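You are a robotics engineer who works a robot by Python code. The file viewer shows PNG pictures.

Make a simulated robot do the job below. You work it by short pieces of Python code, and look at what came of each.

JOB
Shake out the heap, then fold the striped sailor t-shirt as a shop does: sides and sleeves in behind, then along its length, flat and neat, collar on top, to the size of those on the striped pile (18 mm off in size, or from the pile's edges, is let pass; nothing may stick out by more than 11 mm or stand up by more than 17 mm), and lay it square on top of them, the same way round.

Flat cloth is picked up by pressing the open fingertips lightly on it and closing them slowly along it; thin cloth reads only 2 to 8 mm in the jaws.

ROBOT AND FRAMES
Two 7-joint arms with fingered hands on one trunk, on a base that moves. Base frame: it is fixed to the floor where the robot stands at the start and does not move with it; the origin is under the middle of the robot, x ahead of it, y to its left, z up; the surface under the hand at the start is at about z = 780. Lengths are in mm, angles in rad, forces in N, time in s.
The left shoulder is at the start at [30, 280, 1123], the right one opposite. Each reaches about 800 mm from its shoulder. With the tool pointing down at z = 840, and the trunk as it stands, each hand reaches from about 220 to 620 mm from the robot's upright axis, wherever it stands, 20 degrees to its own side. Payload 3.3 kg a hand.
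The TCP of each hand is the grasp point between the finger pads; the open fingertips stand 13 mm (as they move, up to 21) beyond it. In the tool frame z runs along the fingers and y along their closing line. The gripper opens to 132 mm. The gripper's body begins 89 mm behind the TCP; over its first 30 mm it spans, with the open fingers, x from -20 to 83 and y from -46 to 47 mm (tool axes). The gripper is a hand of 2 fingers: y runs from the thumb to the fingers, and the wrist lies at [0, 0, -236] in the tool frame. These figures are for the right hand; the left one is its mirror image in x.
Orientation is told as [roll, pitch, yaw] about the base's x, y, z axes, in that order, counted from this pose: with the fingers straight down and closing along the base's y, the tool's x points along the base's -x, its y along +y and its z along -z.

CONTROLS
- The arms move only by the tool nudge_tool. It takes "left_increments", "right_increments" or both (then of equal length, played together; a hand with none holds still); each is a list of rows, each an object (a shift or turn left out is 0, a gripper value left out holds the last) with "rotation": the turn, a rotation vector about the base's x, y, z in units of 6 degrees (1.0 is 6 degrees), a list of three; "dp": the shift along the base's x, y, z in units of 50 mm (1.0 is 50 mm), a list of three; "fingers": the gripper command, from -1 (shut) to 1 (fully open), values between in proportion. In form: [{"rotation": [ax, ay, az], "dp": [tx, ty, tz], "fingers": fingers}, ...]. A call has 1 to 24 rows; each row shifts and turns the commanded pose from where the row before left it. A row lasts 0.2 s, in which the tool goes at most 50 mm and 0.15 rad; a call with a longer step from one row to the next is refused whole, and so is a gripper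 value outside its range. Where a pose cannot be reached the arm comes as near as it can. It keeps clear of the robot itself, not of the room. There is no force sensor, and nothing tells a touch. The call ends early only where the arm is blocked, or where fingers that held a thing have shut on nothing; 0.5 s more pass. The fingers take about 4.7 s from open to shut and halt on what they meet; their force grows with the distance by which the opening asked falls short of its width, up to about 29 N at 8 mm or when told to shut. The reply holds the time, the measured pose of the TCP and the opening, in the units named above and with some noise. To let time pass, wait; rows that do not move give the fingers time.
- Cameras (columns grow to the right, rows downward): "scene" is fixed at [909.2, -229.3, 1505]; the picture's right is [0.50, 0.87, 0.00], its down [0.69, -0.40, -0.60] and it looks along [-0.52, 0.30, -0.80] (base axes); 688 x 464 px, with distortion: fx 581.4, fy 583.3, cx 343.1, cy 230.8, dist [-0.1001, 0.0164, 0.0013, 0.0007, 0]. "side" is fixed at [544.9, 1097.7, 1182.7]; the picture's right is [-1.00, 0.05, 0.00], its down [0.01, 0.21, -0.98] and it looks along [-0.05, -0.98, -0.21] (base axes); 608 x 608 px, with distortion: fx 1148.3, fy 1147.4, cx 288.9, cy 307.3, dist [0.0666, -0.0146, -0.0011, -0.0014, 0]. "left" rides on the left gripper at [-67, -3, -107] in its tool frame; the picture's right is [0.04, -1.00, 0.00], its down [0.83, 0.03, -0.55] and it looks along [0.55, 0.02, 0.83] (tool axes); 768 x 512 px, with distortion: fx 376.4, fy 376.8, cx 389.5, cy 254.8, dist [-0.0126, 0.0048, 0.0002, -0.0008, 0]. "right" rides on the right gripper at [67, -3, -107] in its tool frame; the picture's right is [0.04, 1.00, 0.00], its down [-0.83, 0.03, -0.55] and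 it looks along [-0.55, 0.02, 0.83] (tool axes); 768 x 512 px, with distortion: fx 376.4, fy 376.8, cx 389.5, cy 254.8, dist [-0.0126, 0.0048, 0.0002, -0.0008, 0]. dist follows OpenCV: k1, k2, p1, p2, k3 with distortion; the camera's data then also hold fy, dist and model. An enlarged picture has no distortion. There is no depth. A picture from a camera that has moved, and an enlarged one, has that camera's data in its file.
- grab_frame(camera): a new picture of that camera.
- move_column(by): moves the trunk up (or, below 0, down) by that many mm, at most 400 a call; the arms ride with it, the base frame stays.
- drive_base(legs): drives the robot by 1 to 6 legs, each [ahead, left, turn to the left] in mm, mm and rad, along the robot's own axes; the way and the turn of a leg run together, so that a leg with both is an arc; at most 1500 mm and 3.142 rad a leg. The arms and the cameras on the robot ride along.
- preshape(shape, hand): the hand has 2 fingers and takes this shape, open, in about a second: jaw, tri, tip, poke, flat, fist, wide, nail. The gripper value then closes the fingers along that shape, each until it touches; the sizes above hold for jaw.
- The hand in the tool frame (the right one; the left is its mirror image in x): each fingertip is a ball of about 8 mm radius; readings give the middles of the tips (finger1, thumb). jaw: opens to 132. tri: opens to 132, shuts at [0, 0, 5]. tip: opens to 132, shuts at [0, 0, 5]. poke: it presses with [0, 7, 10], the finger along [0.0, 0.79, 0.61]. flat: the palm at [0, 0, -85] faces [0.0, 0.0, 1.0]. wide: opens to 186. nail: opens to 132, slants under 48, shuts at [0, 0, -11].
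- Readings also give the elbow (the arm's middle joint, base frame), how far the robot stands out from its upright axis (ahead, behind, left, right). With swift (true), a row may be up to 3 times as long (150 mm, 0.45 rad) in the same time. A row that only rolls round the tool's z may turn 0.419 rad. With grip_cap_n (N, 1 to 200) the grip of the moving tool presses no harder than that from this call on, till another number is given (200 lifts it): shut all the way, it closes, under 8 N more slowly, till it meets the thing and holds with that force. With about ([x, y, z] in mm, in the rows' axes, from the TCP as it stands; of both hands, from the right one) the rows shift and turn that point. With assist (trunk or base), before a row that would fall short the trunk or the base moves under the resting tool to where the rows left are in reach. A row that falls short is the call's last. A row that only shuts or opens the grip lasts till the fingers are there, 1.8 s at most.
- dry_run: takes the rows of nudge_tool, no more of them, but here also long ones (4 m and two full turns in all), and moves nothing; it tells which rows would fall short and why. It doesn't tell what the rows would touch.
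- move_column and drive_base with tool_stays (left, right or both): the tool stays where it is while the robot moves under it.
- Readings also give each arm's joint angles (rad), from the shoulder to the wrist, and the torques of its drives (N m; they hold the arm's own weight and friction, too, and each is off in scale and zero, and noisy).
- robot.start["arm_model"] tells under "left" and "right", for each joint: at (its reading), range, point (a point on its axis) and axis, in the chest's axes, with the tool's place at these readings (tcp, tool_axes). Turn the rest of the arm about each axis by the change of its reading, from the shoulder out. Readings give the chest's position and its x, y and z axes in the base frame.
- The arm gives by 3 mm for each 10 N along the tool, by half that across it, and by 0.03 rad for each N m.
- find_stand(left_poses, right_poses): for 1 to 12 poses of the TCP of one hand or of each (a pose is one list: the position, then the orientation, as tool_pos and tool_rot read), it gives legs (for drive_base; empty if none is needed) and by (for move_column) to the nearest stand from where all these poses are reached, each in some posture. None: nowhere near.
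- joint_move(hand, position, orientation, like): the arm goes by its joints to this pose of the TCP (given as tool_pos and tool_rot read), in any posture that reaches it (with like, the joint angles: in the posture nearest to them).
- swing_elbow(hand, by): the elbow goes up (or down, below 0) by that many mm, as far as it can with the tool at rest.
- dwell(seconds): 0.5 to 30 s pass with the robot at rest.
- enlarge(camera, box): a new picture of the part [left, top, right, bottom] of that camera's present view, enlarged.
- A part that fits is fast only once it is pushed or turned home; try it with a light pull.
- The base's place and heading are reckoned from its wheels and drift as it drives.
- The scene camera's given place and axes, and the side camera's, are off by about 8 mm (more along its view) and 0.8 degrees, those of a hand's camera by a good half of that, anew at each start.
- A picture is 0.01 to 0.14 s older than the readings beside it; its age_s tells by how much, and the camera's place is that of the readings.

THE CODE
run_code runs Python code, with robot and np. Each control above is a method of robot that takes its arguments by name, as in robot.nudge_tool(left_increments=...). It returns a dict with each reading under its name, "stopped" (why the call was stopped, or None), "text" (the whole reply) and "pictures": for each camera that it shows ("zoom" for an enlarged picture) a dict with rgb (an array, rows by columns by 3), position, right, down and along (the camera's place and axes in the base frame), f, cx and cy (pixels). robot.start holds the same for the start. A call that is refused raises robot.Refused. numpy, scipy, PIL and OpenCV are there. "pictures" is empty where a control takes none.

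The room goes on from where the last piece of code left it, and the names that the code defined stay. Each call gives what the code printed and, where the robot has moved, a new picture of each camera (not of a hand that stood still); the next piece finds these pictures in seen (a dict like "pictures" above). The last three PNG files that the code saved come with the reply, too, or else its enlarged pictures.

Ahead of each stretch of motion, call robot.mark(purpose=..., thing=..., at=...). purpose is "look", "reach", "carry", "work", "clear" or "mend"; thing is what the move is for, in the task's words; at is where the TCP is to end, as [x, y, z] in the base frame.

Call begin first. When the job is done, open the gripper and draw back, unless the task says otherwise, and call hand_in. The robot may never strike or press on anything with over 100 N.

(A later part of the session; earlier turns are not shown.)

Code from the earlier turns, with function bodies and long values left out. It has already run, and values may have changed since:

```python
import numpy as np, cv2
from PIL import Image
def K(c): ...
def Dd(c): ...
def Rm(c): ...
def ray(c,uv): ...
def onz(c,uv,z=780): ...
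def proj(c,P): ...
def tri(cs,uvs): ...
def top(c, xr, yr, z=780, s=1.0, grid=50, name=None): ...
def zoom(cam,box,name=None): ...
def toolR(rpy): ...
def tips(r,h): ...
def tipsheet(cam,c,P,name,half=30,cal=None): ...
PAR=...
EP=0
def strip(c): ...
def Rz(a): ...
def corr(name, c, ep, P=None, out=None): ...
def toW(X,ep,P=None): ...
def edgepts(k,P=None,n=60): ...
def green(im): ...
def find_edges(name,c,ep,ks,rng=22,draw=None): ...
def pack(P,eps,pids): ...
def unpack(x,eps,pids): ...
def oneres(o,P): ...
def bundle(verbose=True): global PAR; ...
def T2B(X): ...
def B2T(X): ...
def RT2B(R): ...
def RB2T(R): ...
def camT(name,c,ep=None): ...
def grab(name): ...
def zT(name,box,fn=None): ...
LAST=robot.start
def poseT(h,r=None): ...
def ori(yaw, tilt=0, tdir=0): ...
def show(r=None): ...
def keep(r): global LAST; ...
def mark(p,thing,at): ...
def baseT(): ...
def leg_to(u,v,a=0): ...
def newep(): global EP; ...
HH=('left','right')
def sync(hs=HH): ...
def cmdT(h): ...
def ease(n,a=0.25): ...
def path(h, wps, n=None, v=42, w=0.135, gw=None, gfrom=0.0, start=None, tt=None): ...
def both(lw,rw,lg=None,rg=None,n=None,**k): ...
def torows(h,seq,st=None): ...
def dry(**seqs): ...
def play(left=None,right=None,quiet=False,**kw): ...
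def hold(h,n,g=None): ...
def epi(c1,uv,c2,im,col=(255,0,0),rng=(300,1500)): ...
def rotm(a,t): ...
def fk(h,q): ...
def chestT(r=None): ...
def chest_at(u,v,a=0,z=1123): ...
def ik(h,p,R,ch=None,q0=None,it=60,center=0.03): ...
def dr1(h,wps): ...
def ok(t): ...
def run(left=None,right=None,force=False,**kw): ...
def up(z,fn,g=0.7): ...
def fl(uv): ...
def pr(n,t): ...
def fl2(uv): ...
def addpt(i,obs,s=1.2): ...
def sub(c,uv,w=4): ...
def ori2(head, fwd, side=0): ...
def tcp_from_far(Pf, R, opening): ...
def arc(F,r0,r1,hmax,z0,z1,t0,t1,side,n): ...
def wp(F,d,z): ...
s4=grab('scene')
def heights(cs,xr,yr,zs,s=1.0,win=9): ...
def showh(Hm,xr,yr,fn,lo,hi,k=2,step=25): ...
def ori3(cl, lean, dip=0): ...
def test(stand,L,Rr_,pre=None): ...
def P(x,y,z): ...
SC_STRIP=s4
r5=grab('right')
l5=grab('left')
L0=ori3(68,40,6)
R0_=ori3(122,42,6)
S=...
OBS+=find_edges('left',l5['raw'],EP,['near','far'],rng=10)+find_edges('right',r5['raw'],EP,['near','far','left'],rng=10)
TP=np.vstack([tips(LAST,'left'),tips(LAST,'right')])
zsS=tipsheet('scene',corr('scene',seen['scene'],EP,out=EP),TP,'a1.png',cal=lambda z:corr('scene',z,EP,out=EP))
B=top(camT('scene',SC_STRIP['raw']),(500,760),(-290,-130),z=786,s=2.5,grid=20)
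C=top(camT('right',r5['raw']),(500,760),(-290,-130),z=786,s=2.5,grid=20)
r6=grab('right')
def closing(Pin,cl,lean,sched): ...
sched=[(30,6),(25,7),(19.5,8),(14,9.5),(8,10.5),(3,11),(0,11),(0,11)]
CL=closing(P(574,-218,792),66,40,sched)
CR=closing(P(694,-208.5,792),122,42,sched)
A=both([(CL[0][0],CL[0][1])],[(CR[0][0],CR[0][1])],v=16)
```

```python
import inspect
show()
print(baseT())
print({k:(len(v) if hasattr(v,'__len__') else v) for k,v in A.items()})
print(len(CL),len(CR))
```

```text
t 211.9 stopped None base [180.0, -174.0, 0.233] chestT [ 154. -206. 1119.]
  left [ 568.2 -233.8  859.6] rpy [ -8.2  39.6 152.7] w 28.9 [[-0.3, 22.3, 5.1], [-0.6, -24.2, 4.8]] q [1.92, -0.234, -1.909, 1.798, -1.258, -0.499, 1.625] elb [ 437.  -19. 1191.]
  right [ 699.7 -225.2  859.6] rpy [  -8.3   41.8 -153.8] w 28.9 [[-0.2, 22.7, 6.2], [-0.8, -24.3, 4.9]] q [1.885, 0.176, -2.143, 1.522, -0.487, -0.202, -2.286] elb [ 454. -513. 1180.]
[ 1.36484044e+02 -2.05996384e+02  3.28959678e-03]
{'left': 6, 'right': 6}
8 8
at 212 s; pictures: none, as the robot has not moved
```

```python
for h in ('left','right'):
    for p,R,g in A[h]: print(h,p.round(1),g)
for p,R,g in CL: print('CL',p.round(1),g)
for p,R,g in CR: print('CR',p.round(1),g)
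cs=grab('scene'); Image.fromarray(cs['rgb']).resize((1376,928),Image.BICUBIC).save('s.png')
cl_=grab('left'); cr_=grab('right')
Image.fromarray(np.hstack([cl_['rgb'],cr_['rgb']])).save('h.png')
cd=grab('side'); Image.fromarray(cd['rgb']).save('d.png')
```

```text
left [ 567.3 -235.7  853.5] None
left [ 566.  -236.2  840.1] None
left [ 564.7 -236.7  826.7] None
left [ 563.5 -237.2  813.3] None
left [ 562.2 -237.7  799.9] None
left [ 561.6 -238.   793.4] None
right [ 700.3 -226.4  853.5] None
right [ 701.  -227.2  840.1] None
right [ 701.7 -228.   826.6] None
right [ 702.4 -228.8  813.2] None
right [ 703.1 -229.6  799.8] None
right [ 703.5 -230.   793.3] None
CL [ 561.6 -238.   793.4] 30
CL [ 562.6 -235.7  793.3] 25
CL [ 563.7 -233.2  793.3] 19.5
CL [ 564.8 -230.8  793.3] 14
CL [ 566.  -228.1  793.6] 0
CL [ 567.  -225.9  793.9] 0
CL [ 567.6 -224.5  794.2] 0
CL [ 567.6 -224.5  794.2] 0
CR [ 703.5 -230.   793.3] 30
CR [ 702.2 -227.9  793.2] 25
CR [ 700.8 -225.6  793.2] 19.5
CR [ 699.3 -223.3  793.2] 14
CR [ 697.8 -220.9  793.5] 0
CR [ 696.5 -218.8  793.8] 0
CR [ 695.7 -217.5  794.1] 0
CR [ 695.7 -217.5  794.1] 0
at 212 s; pictures: s.png, h.png, d.png
```

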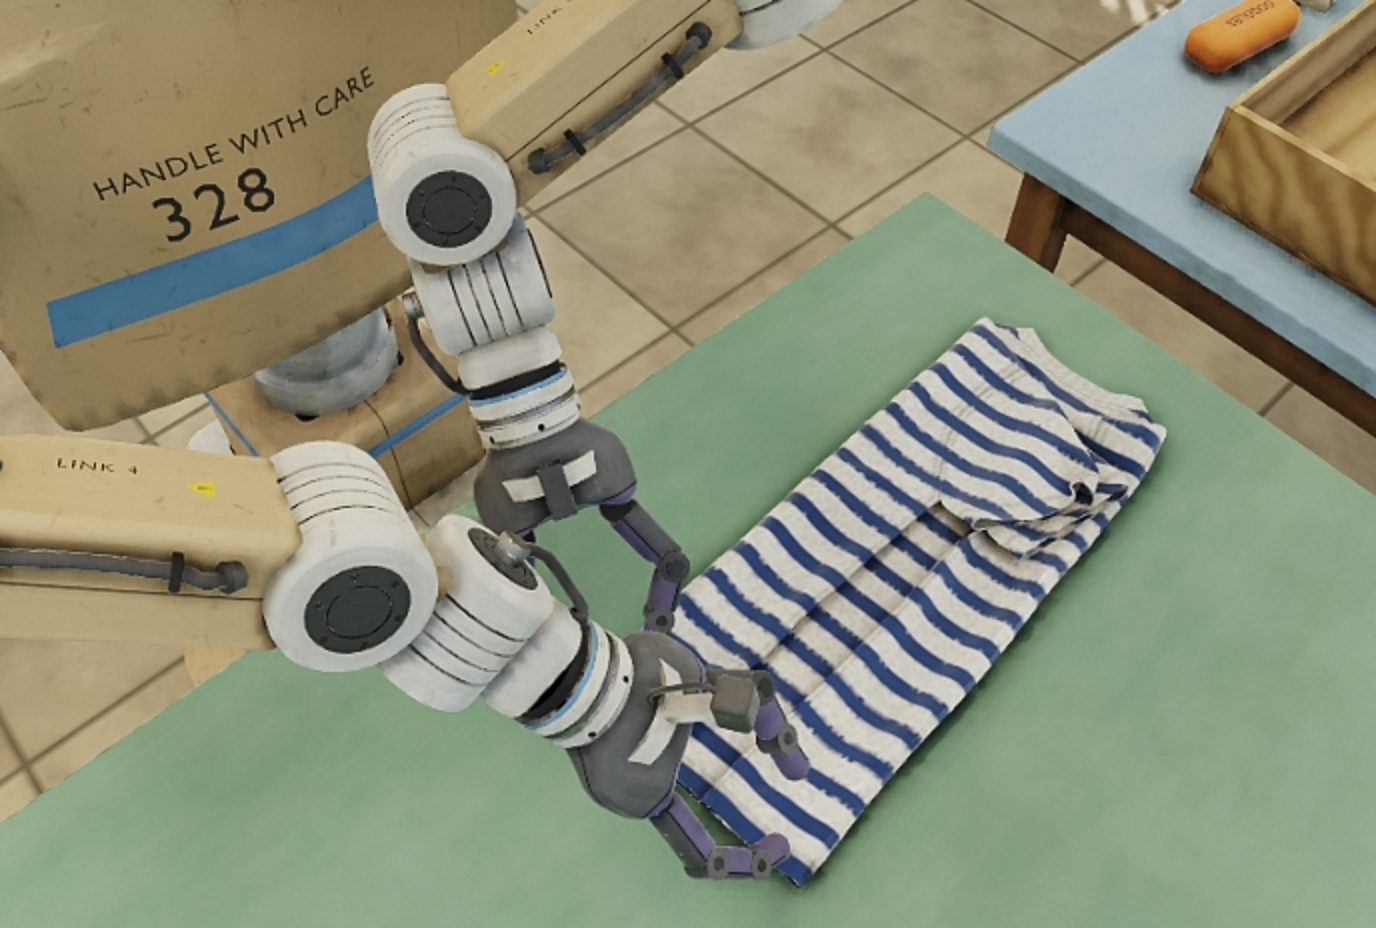

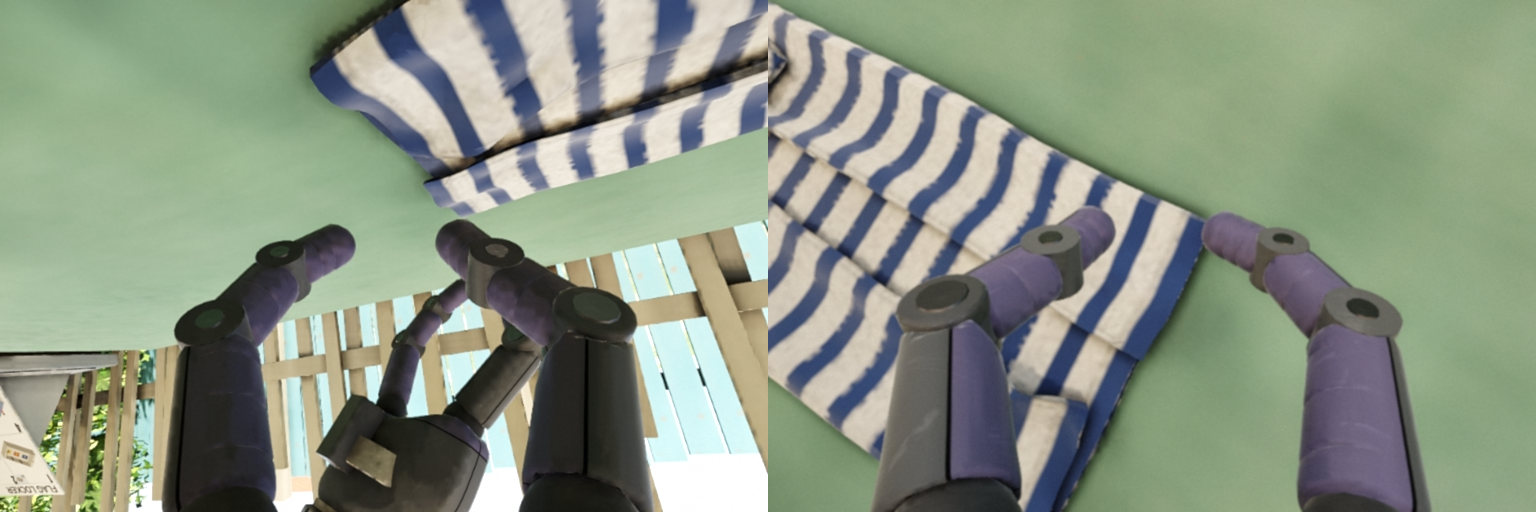

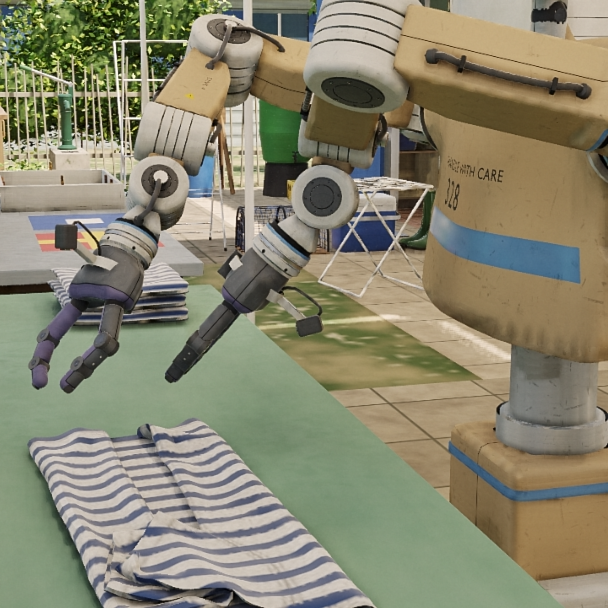

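```python
r=run(**A)
for h in HH: print(h,[B2T(t).round(1) for t in tips(LAST,h)])
cs=grab('scene')
z=zT('scene',(250,260,490,460),'z1.png')
z2=zT('side',(0,330,300,560),'z2.png')
```

```text
t 213.5 stopped None base [180.0, -174.0, 0.233] chestT [ 153. -207. 1120.]
  left [ 562.2 -237.9  795.9] rpy [ -7.9  39.9 151.1] w 29.6 [[-0.5, 22.3, 4.9], [-0.6, -24.2, 4.8]] q [1.723, -0.248, -2.002, 1.721, -1.187, -0.679, 1.531] elb [ 446.  -22. 1136.]
  right [ 704.2 -229.   796. ] rpy [  -8.3   42.  -153.4] w 29.6 [[0.7, 22.5, 4.7], [-0.8, -24.3, 4.9]] q [1.728, 0.15, -2.208, 1.41, -0.36, -0.241, -2.391] elb [ 461. -507. 1134.]
  err left [0.6 0.1 2.5]
  err right [0.7 1.  2.7]
left [array([ 556. , -258.9,  789.5]), array([ 574.5, -216.5,  794.4])]
right [array([ 719. , -245.6,  790.6]), array([ 693.3, -206.7,  794.5])]
at 213 s; pictures: scene, right, left, side, z1.png, z2.png
```

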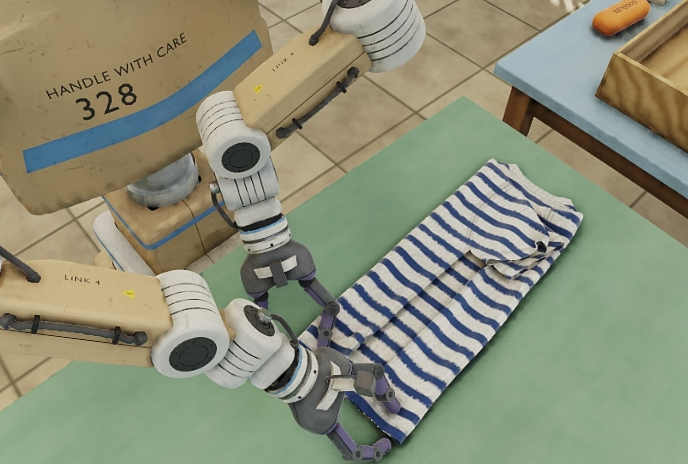

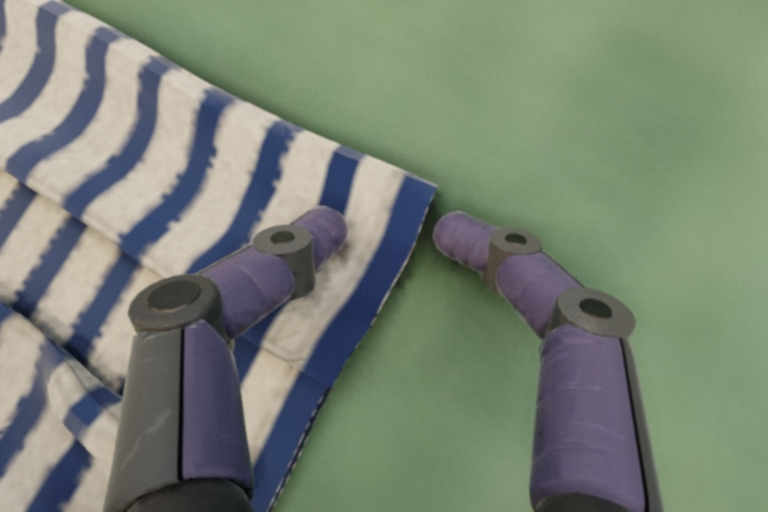

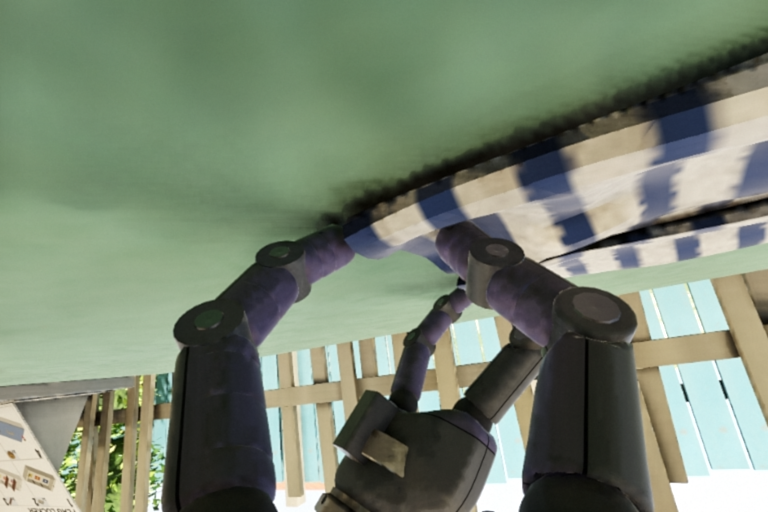

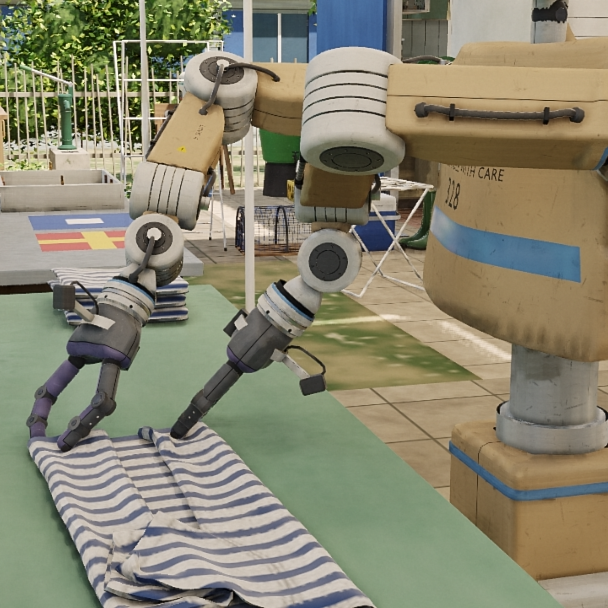

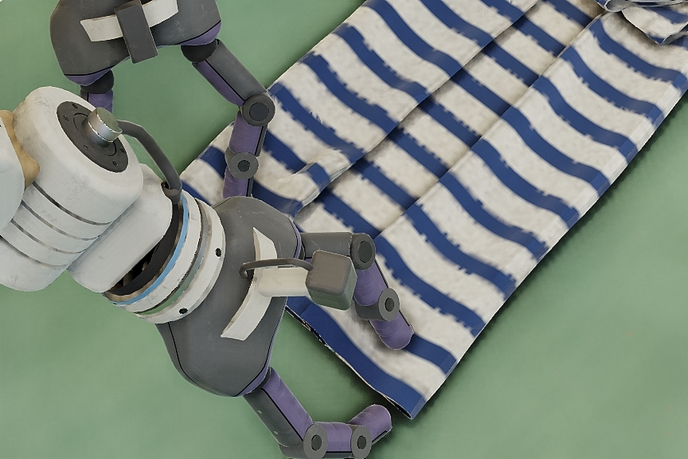

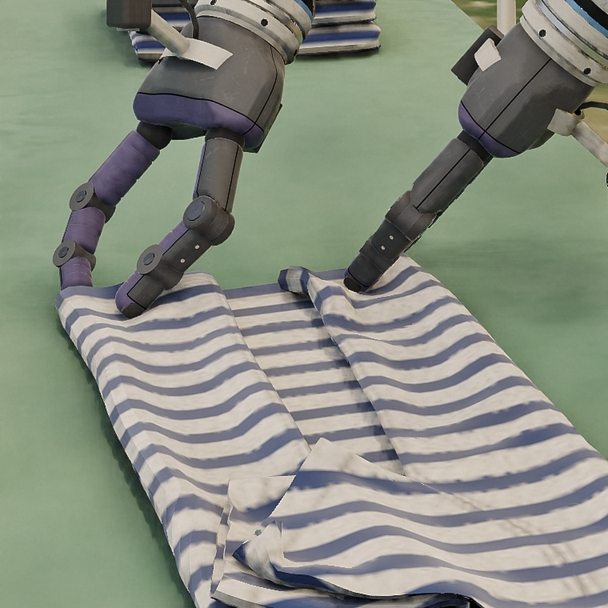

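```python
for S in (CL,CR):
    for (p,R,g),o in zip(S,[30,25,19.5,14,8.4,4,2,2]):
        f1=p+R[:,1]*(o/2+8)+R[:,2]*5; th=p-R[:,1]*(o/2+8)+R[:,2]*5
        print(o,g,f1.round(1),th.round(1),np.degrees(np.arcsin(-R[2,1])).round(1))
r=robot.grab_frame(camera='left'); 
print(r.keys())
for h in HH: print(B2T(r[h+'_tool_pos']).round(1) if h+'_tool_pos' in r else None)
z=zT('left',(260,160,520,330),'z1.png'); z=zT('right',(280,130,540,300),'z2.png')
```

```text
30 30 [ 555.4 -259.8  787.2] [ 574. -218.  792.] 6.0
25 25 [ 557.4 -255.2  787. ] [ 574. -218.  792.] 7.0
19.5 19.5 [ 559.7 -250.1  787.1] [ 574. -218.  792.] 8.0
14 14 [ 562. -245.  787.] [ 574. -218.  792.] 9.5
8.4 0 [ 564.3 -239.7  787.6] [ 574.1 -217.8  792. ] 10.5
4 0 [ 566.2 -235.5  788.3] [ 574.2 -217.6  792.1] 11.0
2 0 [ 567.2 -233.2  788.8] [ 574.4 -217.1  792.2] 11.0
2 0 [ 567.2 -233.2  788.8] [ 574.4 -217.1  792.2] 11.0
30 30 [ 718.2 -247.3  787.2] [ 694.  -208.5  792. ] 6.0
25 25 [ 715.6 -243.   787. ] [ 694.  -208.5  792. ] 7.0
19.5 19.5 [ 712.6 -238.3  787.1] [ 694.  -208.5  792. ] 8.0
14 14 [ 709.7 -233.6  787. ] [ 694.  -208.5  792. ] 9.5
8.4 0 [ 706.6 -228.7  787.6] [ 693.9 -208.3  792. ] 10.5
4 0 [ 704.1 -224.7  788.3] [ 693.7 -208.1  792.1] 11.0
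2 0 [ 702.8 -222.7  788.8] [ 693.5 -207.7  792.2] 11.0
2 0 [ 702.8 -222.7  788.8] [ 693.5 -207.7  792.2] 11.0
dict_keys(['stopped', 'text', 'taken', 'pictures'])
None
None
at 213 s; pictures: z1.png, z2.png
```

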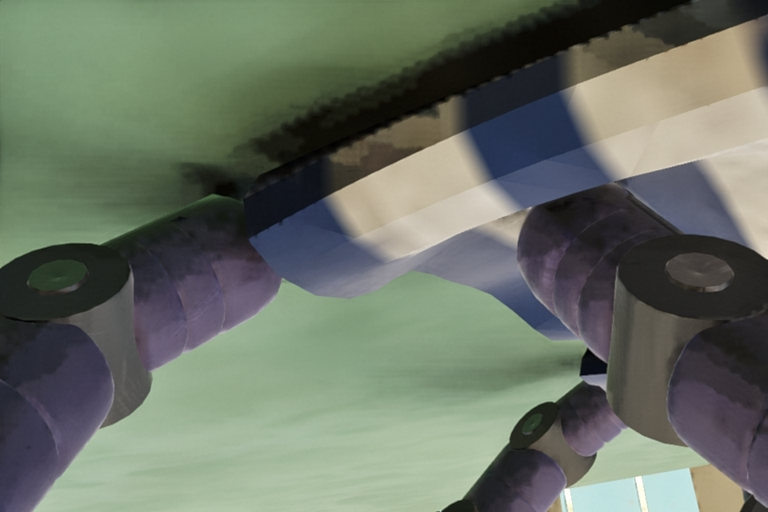

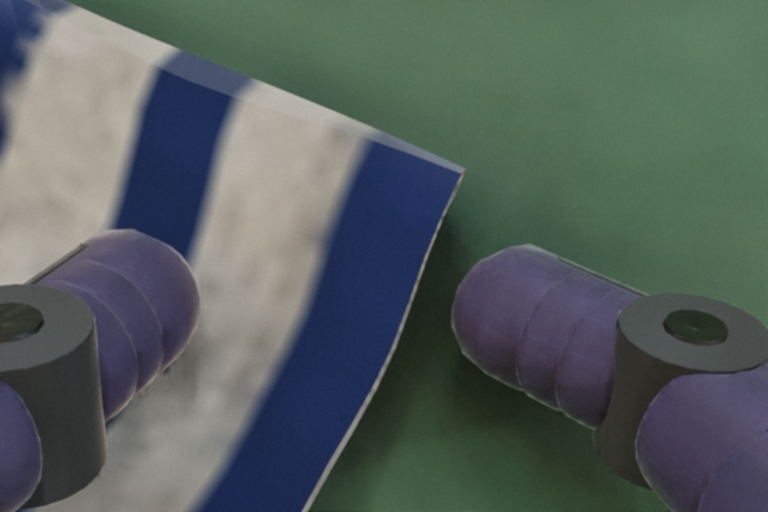

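```python
sched=[(30,6),(25,9.5),(19.5,11),(14,13),(8.4,14.5),(4,15),(2,15),(2,15)]
CL=closing((574,-218,792),66,40,sched); CR=closing((694,-208.5,792),122,42,sched)
for S in (CL,CR):
    for (p,R,g),(o,_) in zip(S,sched):
        f1=p+R[:,1]*(o/2+8)+R[:,2]*5; th=p-R[:,1]*(o/2+8)+R[:,2]*5
        print(o,g,f1.round(1),th.round(1))
r=run(left=CL[1:],right=CR[1:])
for h in HH: print(h,[B2T(t).round(1) for t in tips(LAST,h)])
z=zT('left',(260,160,520,330),'z1.png'); z=zT('right',(260,130,520,300),'z2.png');z2=zT('side',(0,380,240,520),'z3.png')
```

```text
30 30 [ 555.4 -259.8  787.2] [ 574. -218.  792.]
25 25 [ 557.6 -254.9  785.2] [ 574. -218.  792.]
19.5 19.5 [ 559.8 -249.8  785.2] [ 574. -218.  792.]
14 14 [ 562.1 -244.7  785.3] [ 574. -218.  792.]
8.4 0 [ 564.4 -239.6  785.9] [ 574. -218.  792.]
4 0 [ 566.1 -235.6  786.8] [ 574. -218.  792.]
2 0 [ 566.9 -233.9  787.3] [ 574. -218.  792.]
2 0 [ 566.9 -233.9  787.3] [ 574. -218.  792.]
30 30 [ 718.2 -247.3  787.2] [ 694.  -208.5  792. ]
25 25 [ 715.4 -242.8  785.2] [ 694.  -208.5  792. ]
19.5 19.5 [ 712.5 -238.1  785.2] [ 694.  -208.5  792. ]
14 14 [ 709.5 -233.3  785.3] [ 694.  -208.5  792. ]
8.4 0 [ 706.5 -228.5  785.9] [ 694.  -208.5  792. ]
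4 0 [ 704.2 -224.9  786.8] [ 694.  -208.5  792. ]
2 0 [ 703.2 -223.2  787.3] [ 694.  -208.5  792. ]
2 0 [ 703.2 -223.2  787.3] [ 694.  -208.5  792. ]
t 215.5 stopped None base [180.0, -174.0, 0.233] chestT [ 154. -206. 1120.]
  left [ 568.  -224.7  793.3] rpy [-19.5  38.5 143.5] w 8.9 [[0.2, 7.7, 2.3], [0.3, -10.0, 4.2]] q [1.62, -0.297, -1.932, 1.625, -1.422, -0.742, 1.489] elb [ 440.  -36. 1109.]
  right [ 696.3 -217.9  793.2] rpy [ -20.    40.4 -161.2] w 8.9 [[-0.3, 5.7, 2.0], [0.6, -10.0, 4.0]] q [1.679, 0.202, -2.173, 1.393, -0.279, -0.15, -2.382] elb [ 459. -522. 1120.]
  err left [ 0.8  0.8 -0.1]
  err right [ 0.   0.6 -0.1]
left [array([ 566.6, -231.8,  789.7]), array([ 574.9, -216.4,  793. ])]
right [array([ 699.9, -221.6,  790.1]), array([ 693.4, -207.5,  793.3])]
at 216 s; pictures: scene, right, left, side, z1.png, z2.png, z3.png
```

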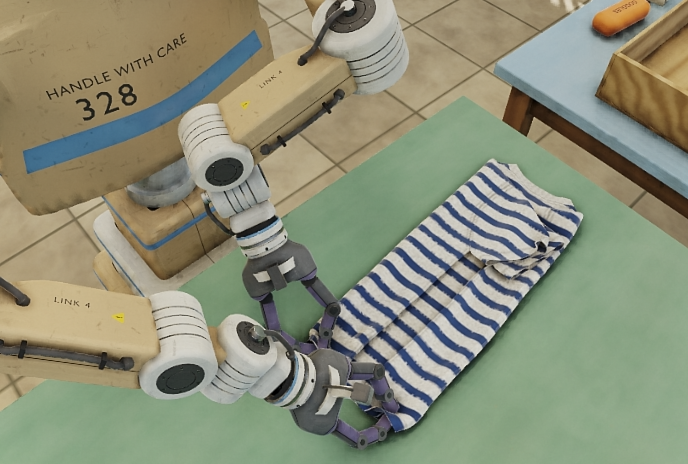

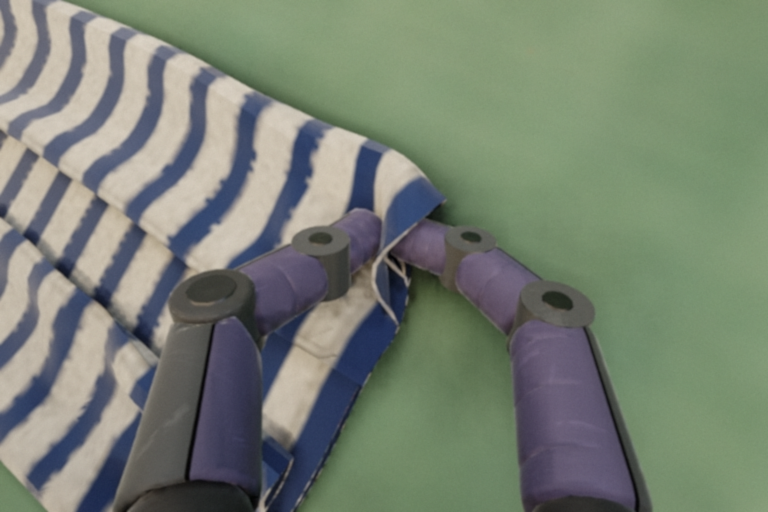

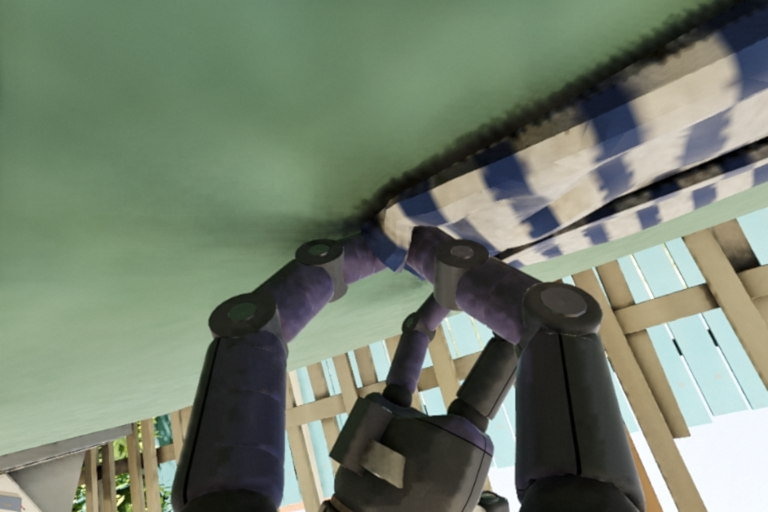

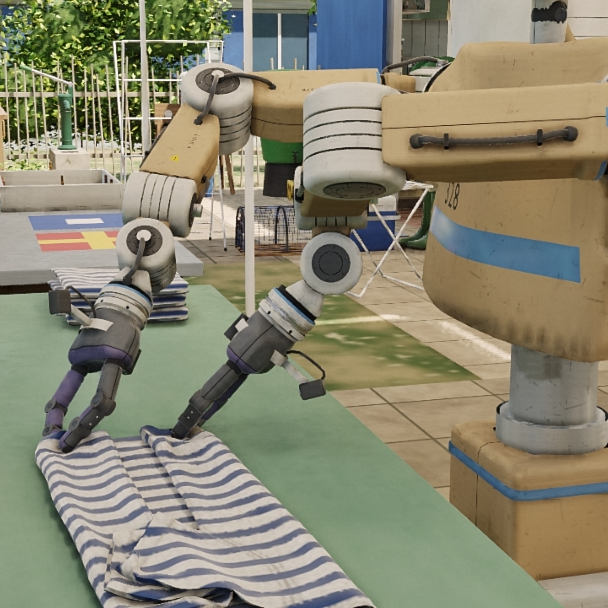

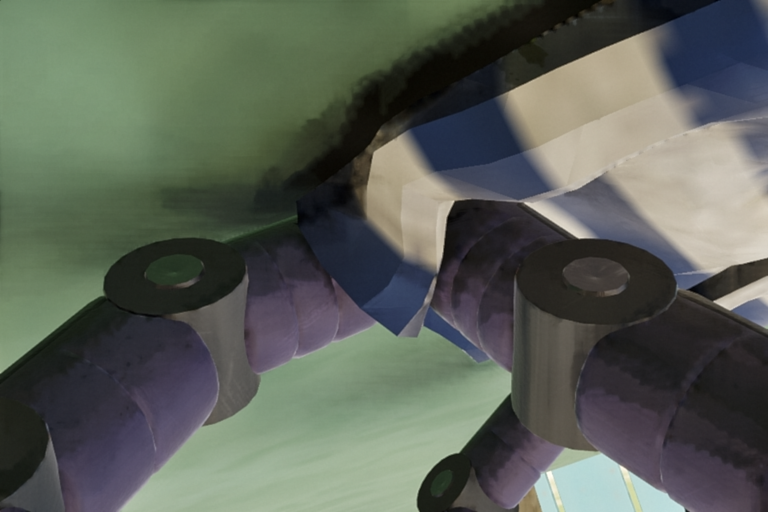

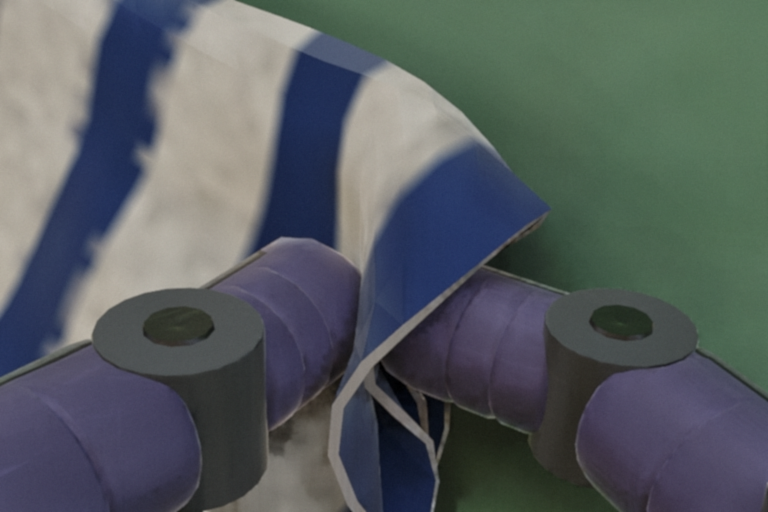

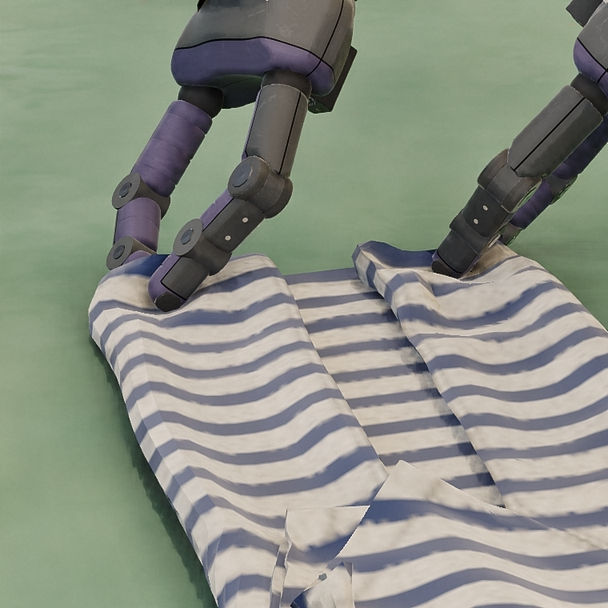

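```python
ax=np.array([-0.087,0.996,0]); el=np.array([0.996,0.087,0])
pL,_=cmdT('left'); pR,_=cmdT('right'); print(pL,pR,np.linalg.norm(pL-pR))
GL=pL.copy();GR=pR.copy()
mark('work','striped sailor t-shirt: fold the hem up to the collar',(GL+GR)/2+ax*430+[0,0,20])
up=np.array([0,0,1.])
S=both([(GL+up*20+ax*3,None),(GL+up*55+ax*18,ori3(68,39,8))],[(GR+up*20+ax*3,None),(GR+up*55+ax*18,ori3(126,44,8))],v=14)
r=run(**S)
z=zT('left',(200,60,580,330),'z1.png'); z=zT('right',(200,130,580,400),'z2.png');z2=zT('side',(0,340,240,520),'z3.png')
```

```text
[ 567.12481259 -225.54015708  793.37033915] [ 696.27911309 -218.46085801  793.25974249] 129.34822010351107
t 217.0 stopped None base [180.0, -174.0, 0.233] chestT [ 154. -206. 1119.]
  left [ 566.1 -207.1  848.6] rpy [-10.3  38.8 151.4] w 7.8 [[0.2, 7.7, 2.3], [0.3, -10.0, 4.2]] q [1.915, -0.195, -1.946, 1.873, -1.272, -0.525, 1.655] elb [ 442.   -7. 1189.]
  right [ 694.7 -199.2  848.3] rpy [ -11.1   43.4 -151.6] w 7.0 [[-0.3, 5.7, 2.0], [0.6, -10.0, 4.0]] q [1.829, 0.155, -2.147, 1.482, -0.394, -0.187, -2.361] elb [ 457. -507. 1164.]
  err left [0.5 0.5 0.2]
  err right [-0.   1.3  0. ]
at 217 s; pictures: scene, right, left, side, z1.png, z2.png, z3.png
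```

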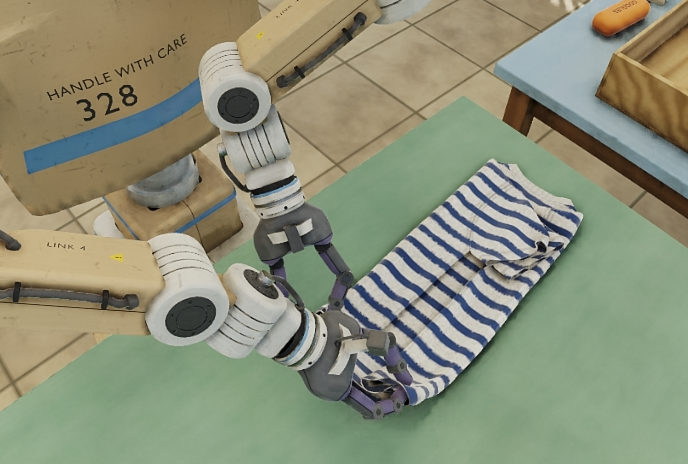

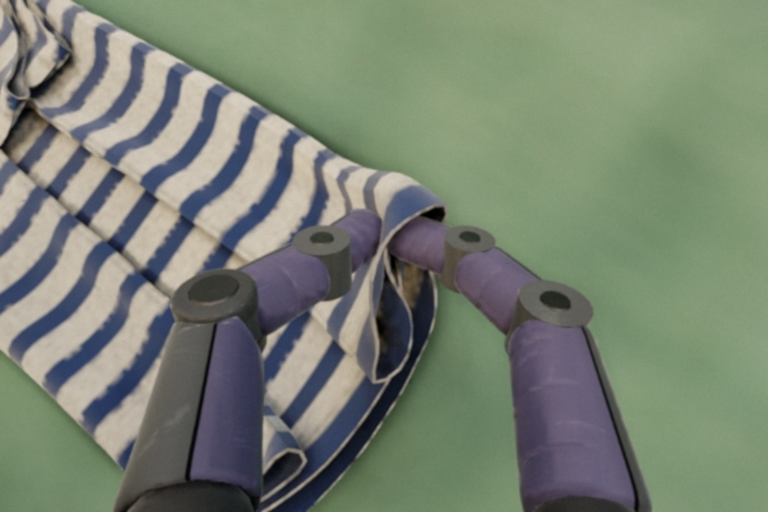

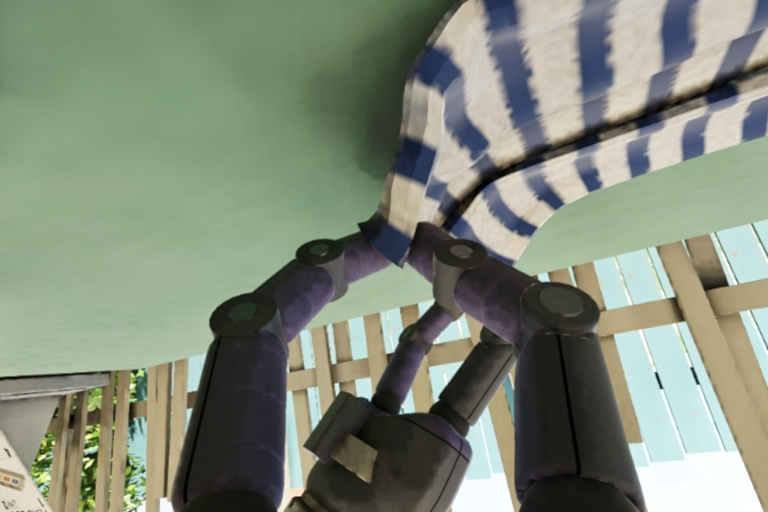

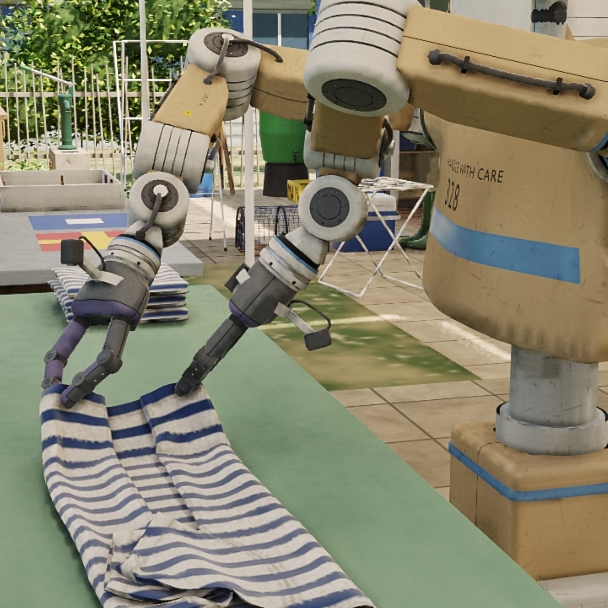

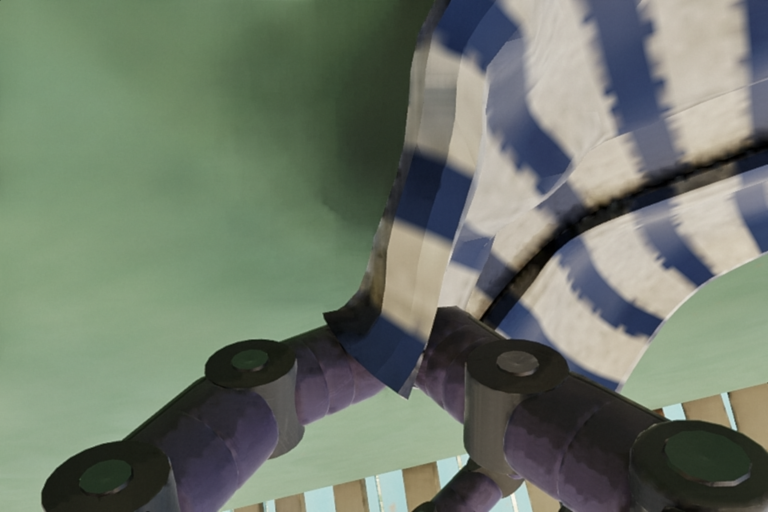

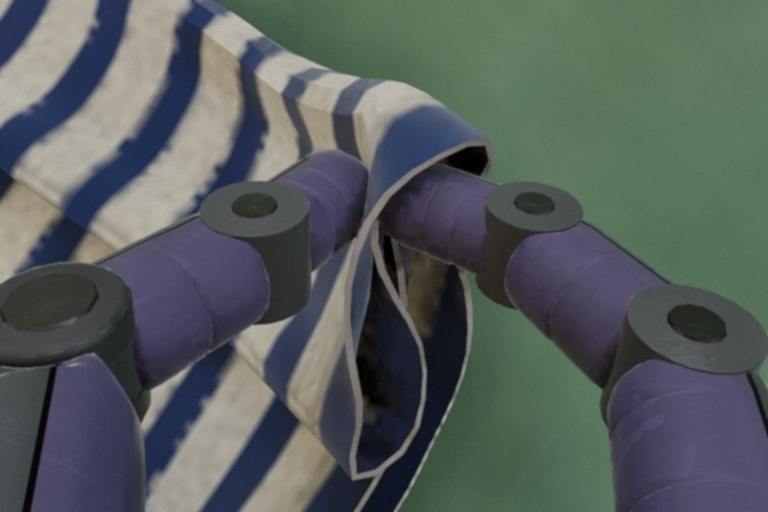

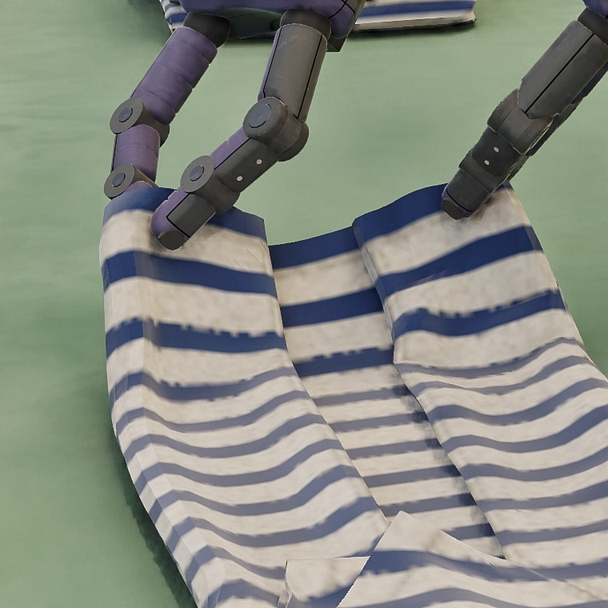

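```python
z=zT('scene',(335,355,450,435),'z1.png'); z=zT('right',(340,180,480,330),'z2.png');z2=zT('side',(20,350,130,450),'z3.png')
```

```text
at 217 s; pictures: z1.png, z2.png, z3.png
```

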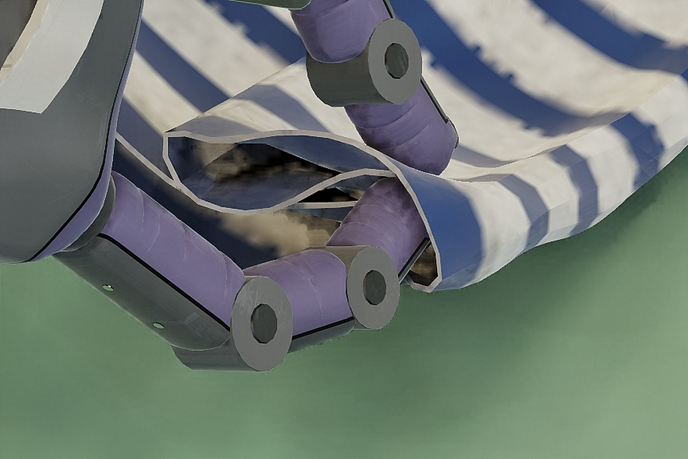

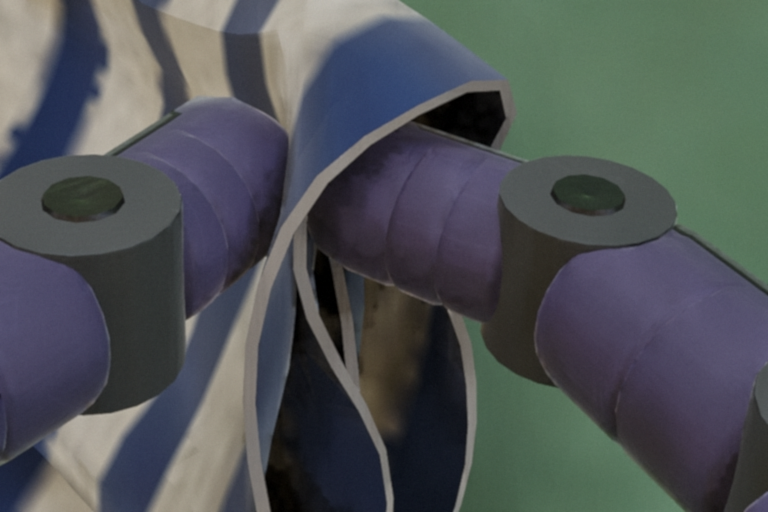

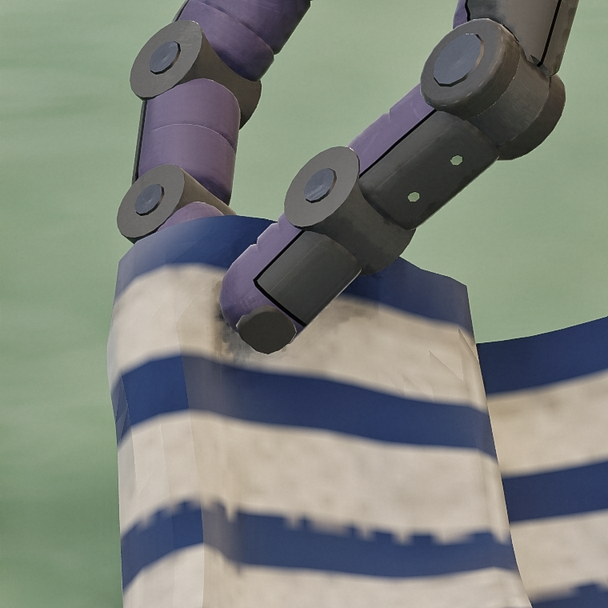

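```python
def AE(a,e,z): return ax*a+el*e+np.array([0,0,z])
b=baseT()
print('stage1')
for a1,z1,e1 in[(-193,925,8),(-185,925,8)]:
  for ol,orr in[((72,38,8),(135,47,8)),((76,37,8),(142,50,8)),((80,35,8),(148,52,8)),((76,37,14),(135,47,14))]:
    L=[(AE(a1,543+e1,z1),ori3(*ol))];R_=[(AE(a1,676+e1,z1),ori3(*orr))]
    print(a1,ol,orr,test(b[:2],L,R_))
print('stage3')
for ol,orr,ol2,orr2 in[((60,41,0),(122,42,0),(68,40,-10),(128,44,-6)),((65,40,0),(125,42,0),(70,40,-15),(130,45,-12)),((72,38,0),(130,45,0),(72,40,-20),(130,45,-20))]:
    L=[(AE(67,535,925),ori3(*ol)),(AE(156,543,812),ori3(*ol2))];R_=[(AE(67,668,925),ori3(*orr)),(AE(156,677,812),ori3(*orr2))]
    print(ol,orr,test((95,190),L,R_))
```

```text
stage1
-193 (72, 38, 8) (135, 47, 8) every row is in reach
-193 (76, 37, 8) (142, 50, 8) every row is in reach
-193 (80, 35, 8) (148, 52, 8) every row is in reach
-193 (76, 37, 14) (135, 47, 14) every row is in reach
-185 (72, 38, 8) (135, 47, 8) every row is in reach
-185 (76, 37, 8) (142, 50, 8) every row is in reach
-185 (80, 35, 8) (148, 52, 8) every row is in reach
-185 (76, 37, 14) (135, 47, 14) every row is in reach
stage3
(60, 41, 0) (122, 42, 0) every row is in reach
(65, 40, 0) (125, 42, 0) every row is in reach
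(72, 38, 0) (130, 45, 0) left hand would fall short: row 1 (row 1: the arm would meet the robot's body; short by 24.0 mm and 0.035 rad; another posture of the arm reaches the last pose; with assist the robot looks for a place from which the rows are in re
at 217 s; pictures: scene, side
```

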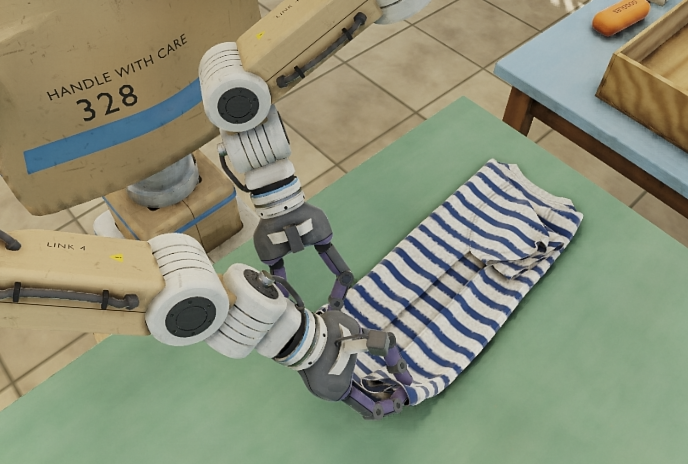

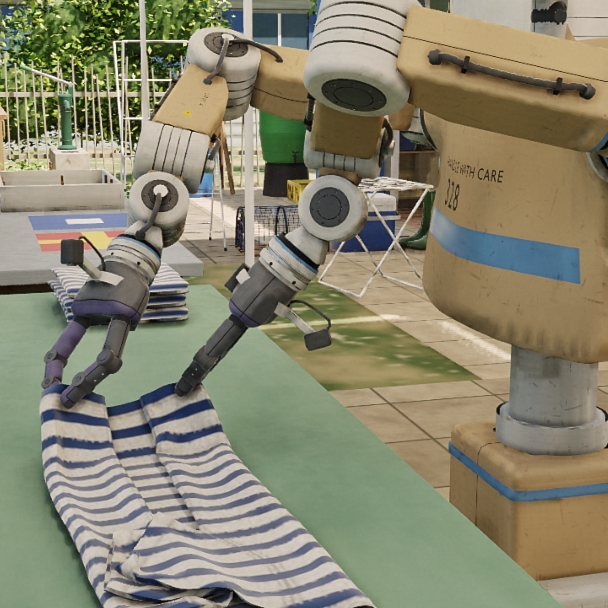

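```python
for a1 in(-185,-165,-150):
  for ol,orr in[((64,40,4),(128,44,4)),((64,40,4),(134,46,4))]:
    L=[(AE(a1,551,930),ori3(*ol))];R_=[(AE(a1,684,930),ori3(*orr))]
    print(a1,ol,orr,test(b[:2],L,R_)[:200])
for ol,orr,ol2,orr2 in[((64,40,4),(128,44,4),(70,40,-18),(128,45,-15)),((64,40,4),(134,46,4),(70,40,-25),(130,45,-22))]:
    L=[(AE(60,535,930),ori3(*ol)),(AE(156,543,812),ori3(*ol2))];R_=[(AE(60,668,930),ori3(*orr)),(AE(156,677,812),ori3(*orr2))]
    print(ol,orr,test((95,185),L,R_))
```

```text
-185 (64, 40, 4) (128, 44, 4) every row is in reach
-185 (64, 40, 4) (134, 46, 4) every row is in reach
-165 (64, 40, 4) (128, 44, 4) every row is in reach
-165 (64, 40, 4) (134, 46, 4) every row is in reach
-150 (64, 40, 4) (128, 44, 4) every row is in reach
-150 (64, 40, 4) (134, 46, 4) every row is in reach
(64, 40, 4) (128, 44, 4) every row is in reach
(64, 40, 4) (134, 46, 4) every row is in reach
at 217 s; pictures: scene, side
```

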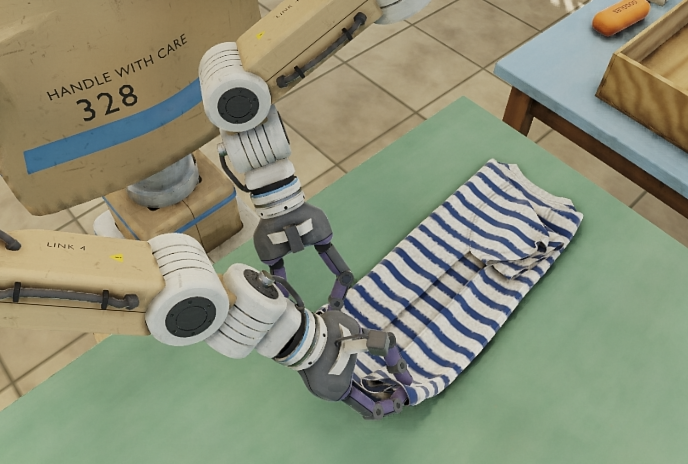

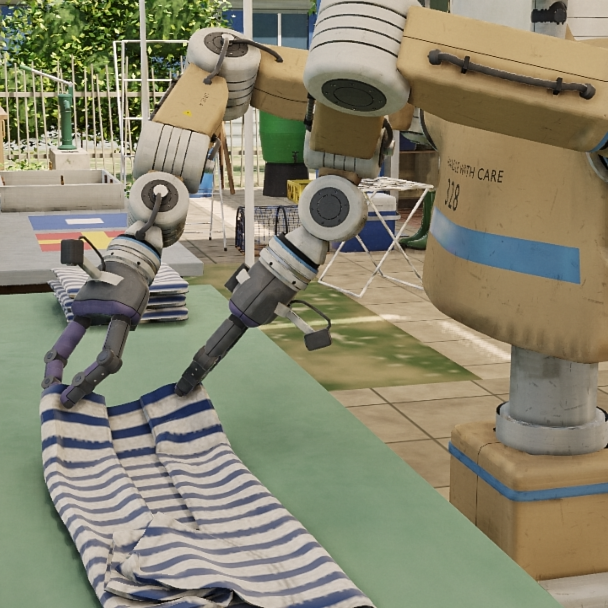

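```python
for a1,z1 in((-150,945),(-130,950),(-110,955),(-90,955),(-70,955)):
  for ol,orr in[((66,40,0),(128,44,0)),((70,38,0),(136,46,0))]:
    L=[(AE(a1,551,z1),ori3(*ol))];R_=[(AE(a1,684,z1),ori3(*orr))]
    print(a1,ol,orr,test(b[:2],L,R_)[:200])
print('final')
for v in(160,130,100,70):
  for ol2,orr2 in[((70,40,-15),(128,45,-10)),((74,38,-15),(138,47,-10))]:
    L=[(AE(156,543,812),ori3(*ol2))];R_=[(AE(156,677,812),ori3(*orr2))]
    print(v,ol2,orr2,test((98,v),L,R_)[:200])
```

```text
-150 (66, 40, 0) (128, 44, 0) every row is in reach
-150 (70, 38, 0) (136, 46, 0) every row is in reach
-130 (66, 40, 0) (128, 44, 0) every row is in reach
-130 (70, 38, 0) (136, 46, 0) every row is in reach
-110 (66, 40, 0) (128, 44, 0) right hand would fall short: row 1 (row 1: the arm would meet the robot's body; short by 35.0 mm and 0.035 rad; no clear posture reaches the last pose from here; it does with the base 71.0 mm ahead an
-110 (70, 38, 0) (136, 46, 0) every row is in reach
-90 (66, 40, 0) (128, 44, 0) right hand would fall short: row 1 (row 1: the arm would meet the robot's body; short by 40.0 mm and 0.035 rad; no clear posture reaches the last pose from here; it does with the base 71.0 mm ahead an
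-90 (70, 38, 0) (136, 46, 0) right hand would fall short: row 1 (row 1: the arm would meet the robot's body; short by 20.0 mm and 0.017 rad; no clear posture reaches the last pose from here; it does with the base 71.0 mm ahead an
-70 (66, 40, 0) (128, 44, 0) right hand would fall short: row 1 (row 1: the arm would meet the robot's body; short by 55.0 mm and 0.035 rad; no clear posture reaches the last pose from here; it does with the base 71.0 mm ahead an
-70 (70, 38, 0) (136, 46, 0) right hand would fall short: row 1 (row 1: the arm would meet the robot's body; short by 55.0 mm and 0.07 rad; no clear posture reaches the last pose from here; it does with the base 71.0 mm ahead and
final
160 (70, 40, -15) (128, 45, -10) every row is in reach
160 (74, 38, -15) (138, 47, -10) every row is in reach
130 (70, 40, -15) (128, 45, -10) every row is in reach
130 (74, 38, -15) (138, 47, -10) every row is in reach
100 (70, 40, -15) (128, 45, -10) every row is in reach
100 (74, 38, -15) (138, 47, -10) every row is in reach
70 (70, 40, -15) (128, 45, -10) right hand would fall short: row 1 (row 1: the arm would meet the robot's body; short by 33.0 mm and 0.07 rad; no clear posture reaches the last pose from here; it does with the base 0.0 mm ahead and 
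70 (74, 38, -15) (138, 47, -10) every row is in reach
at 217 s; pictures: scene, side
```

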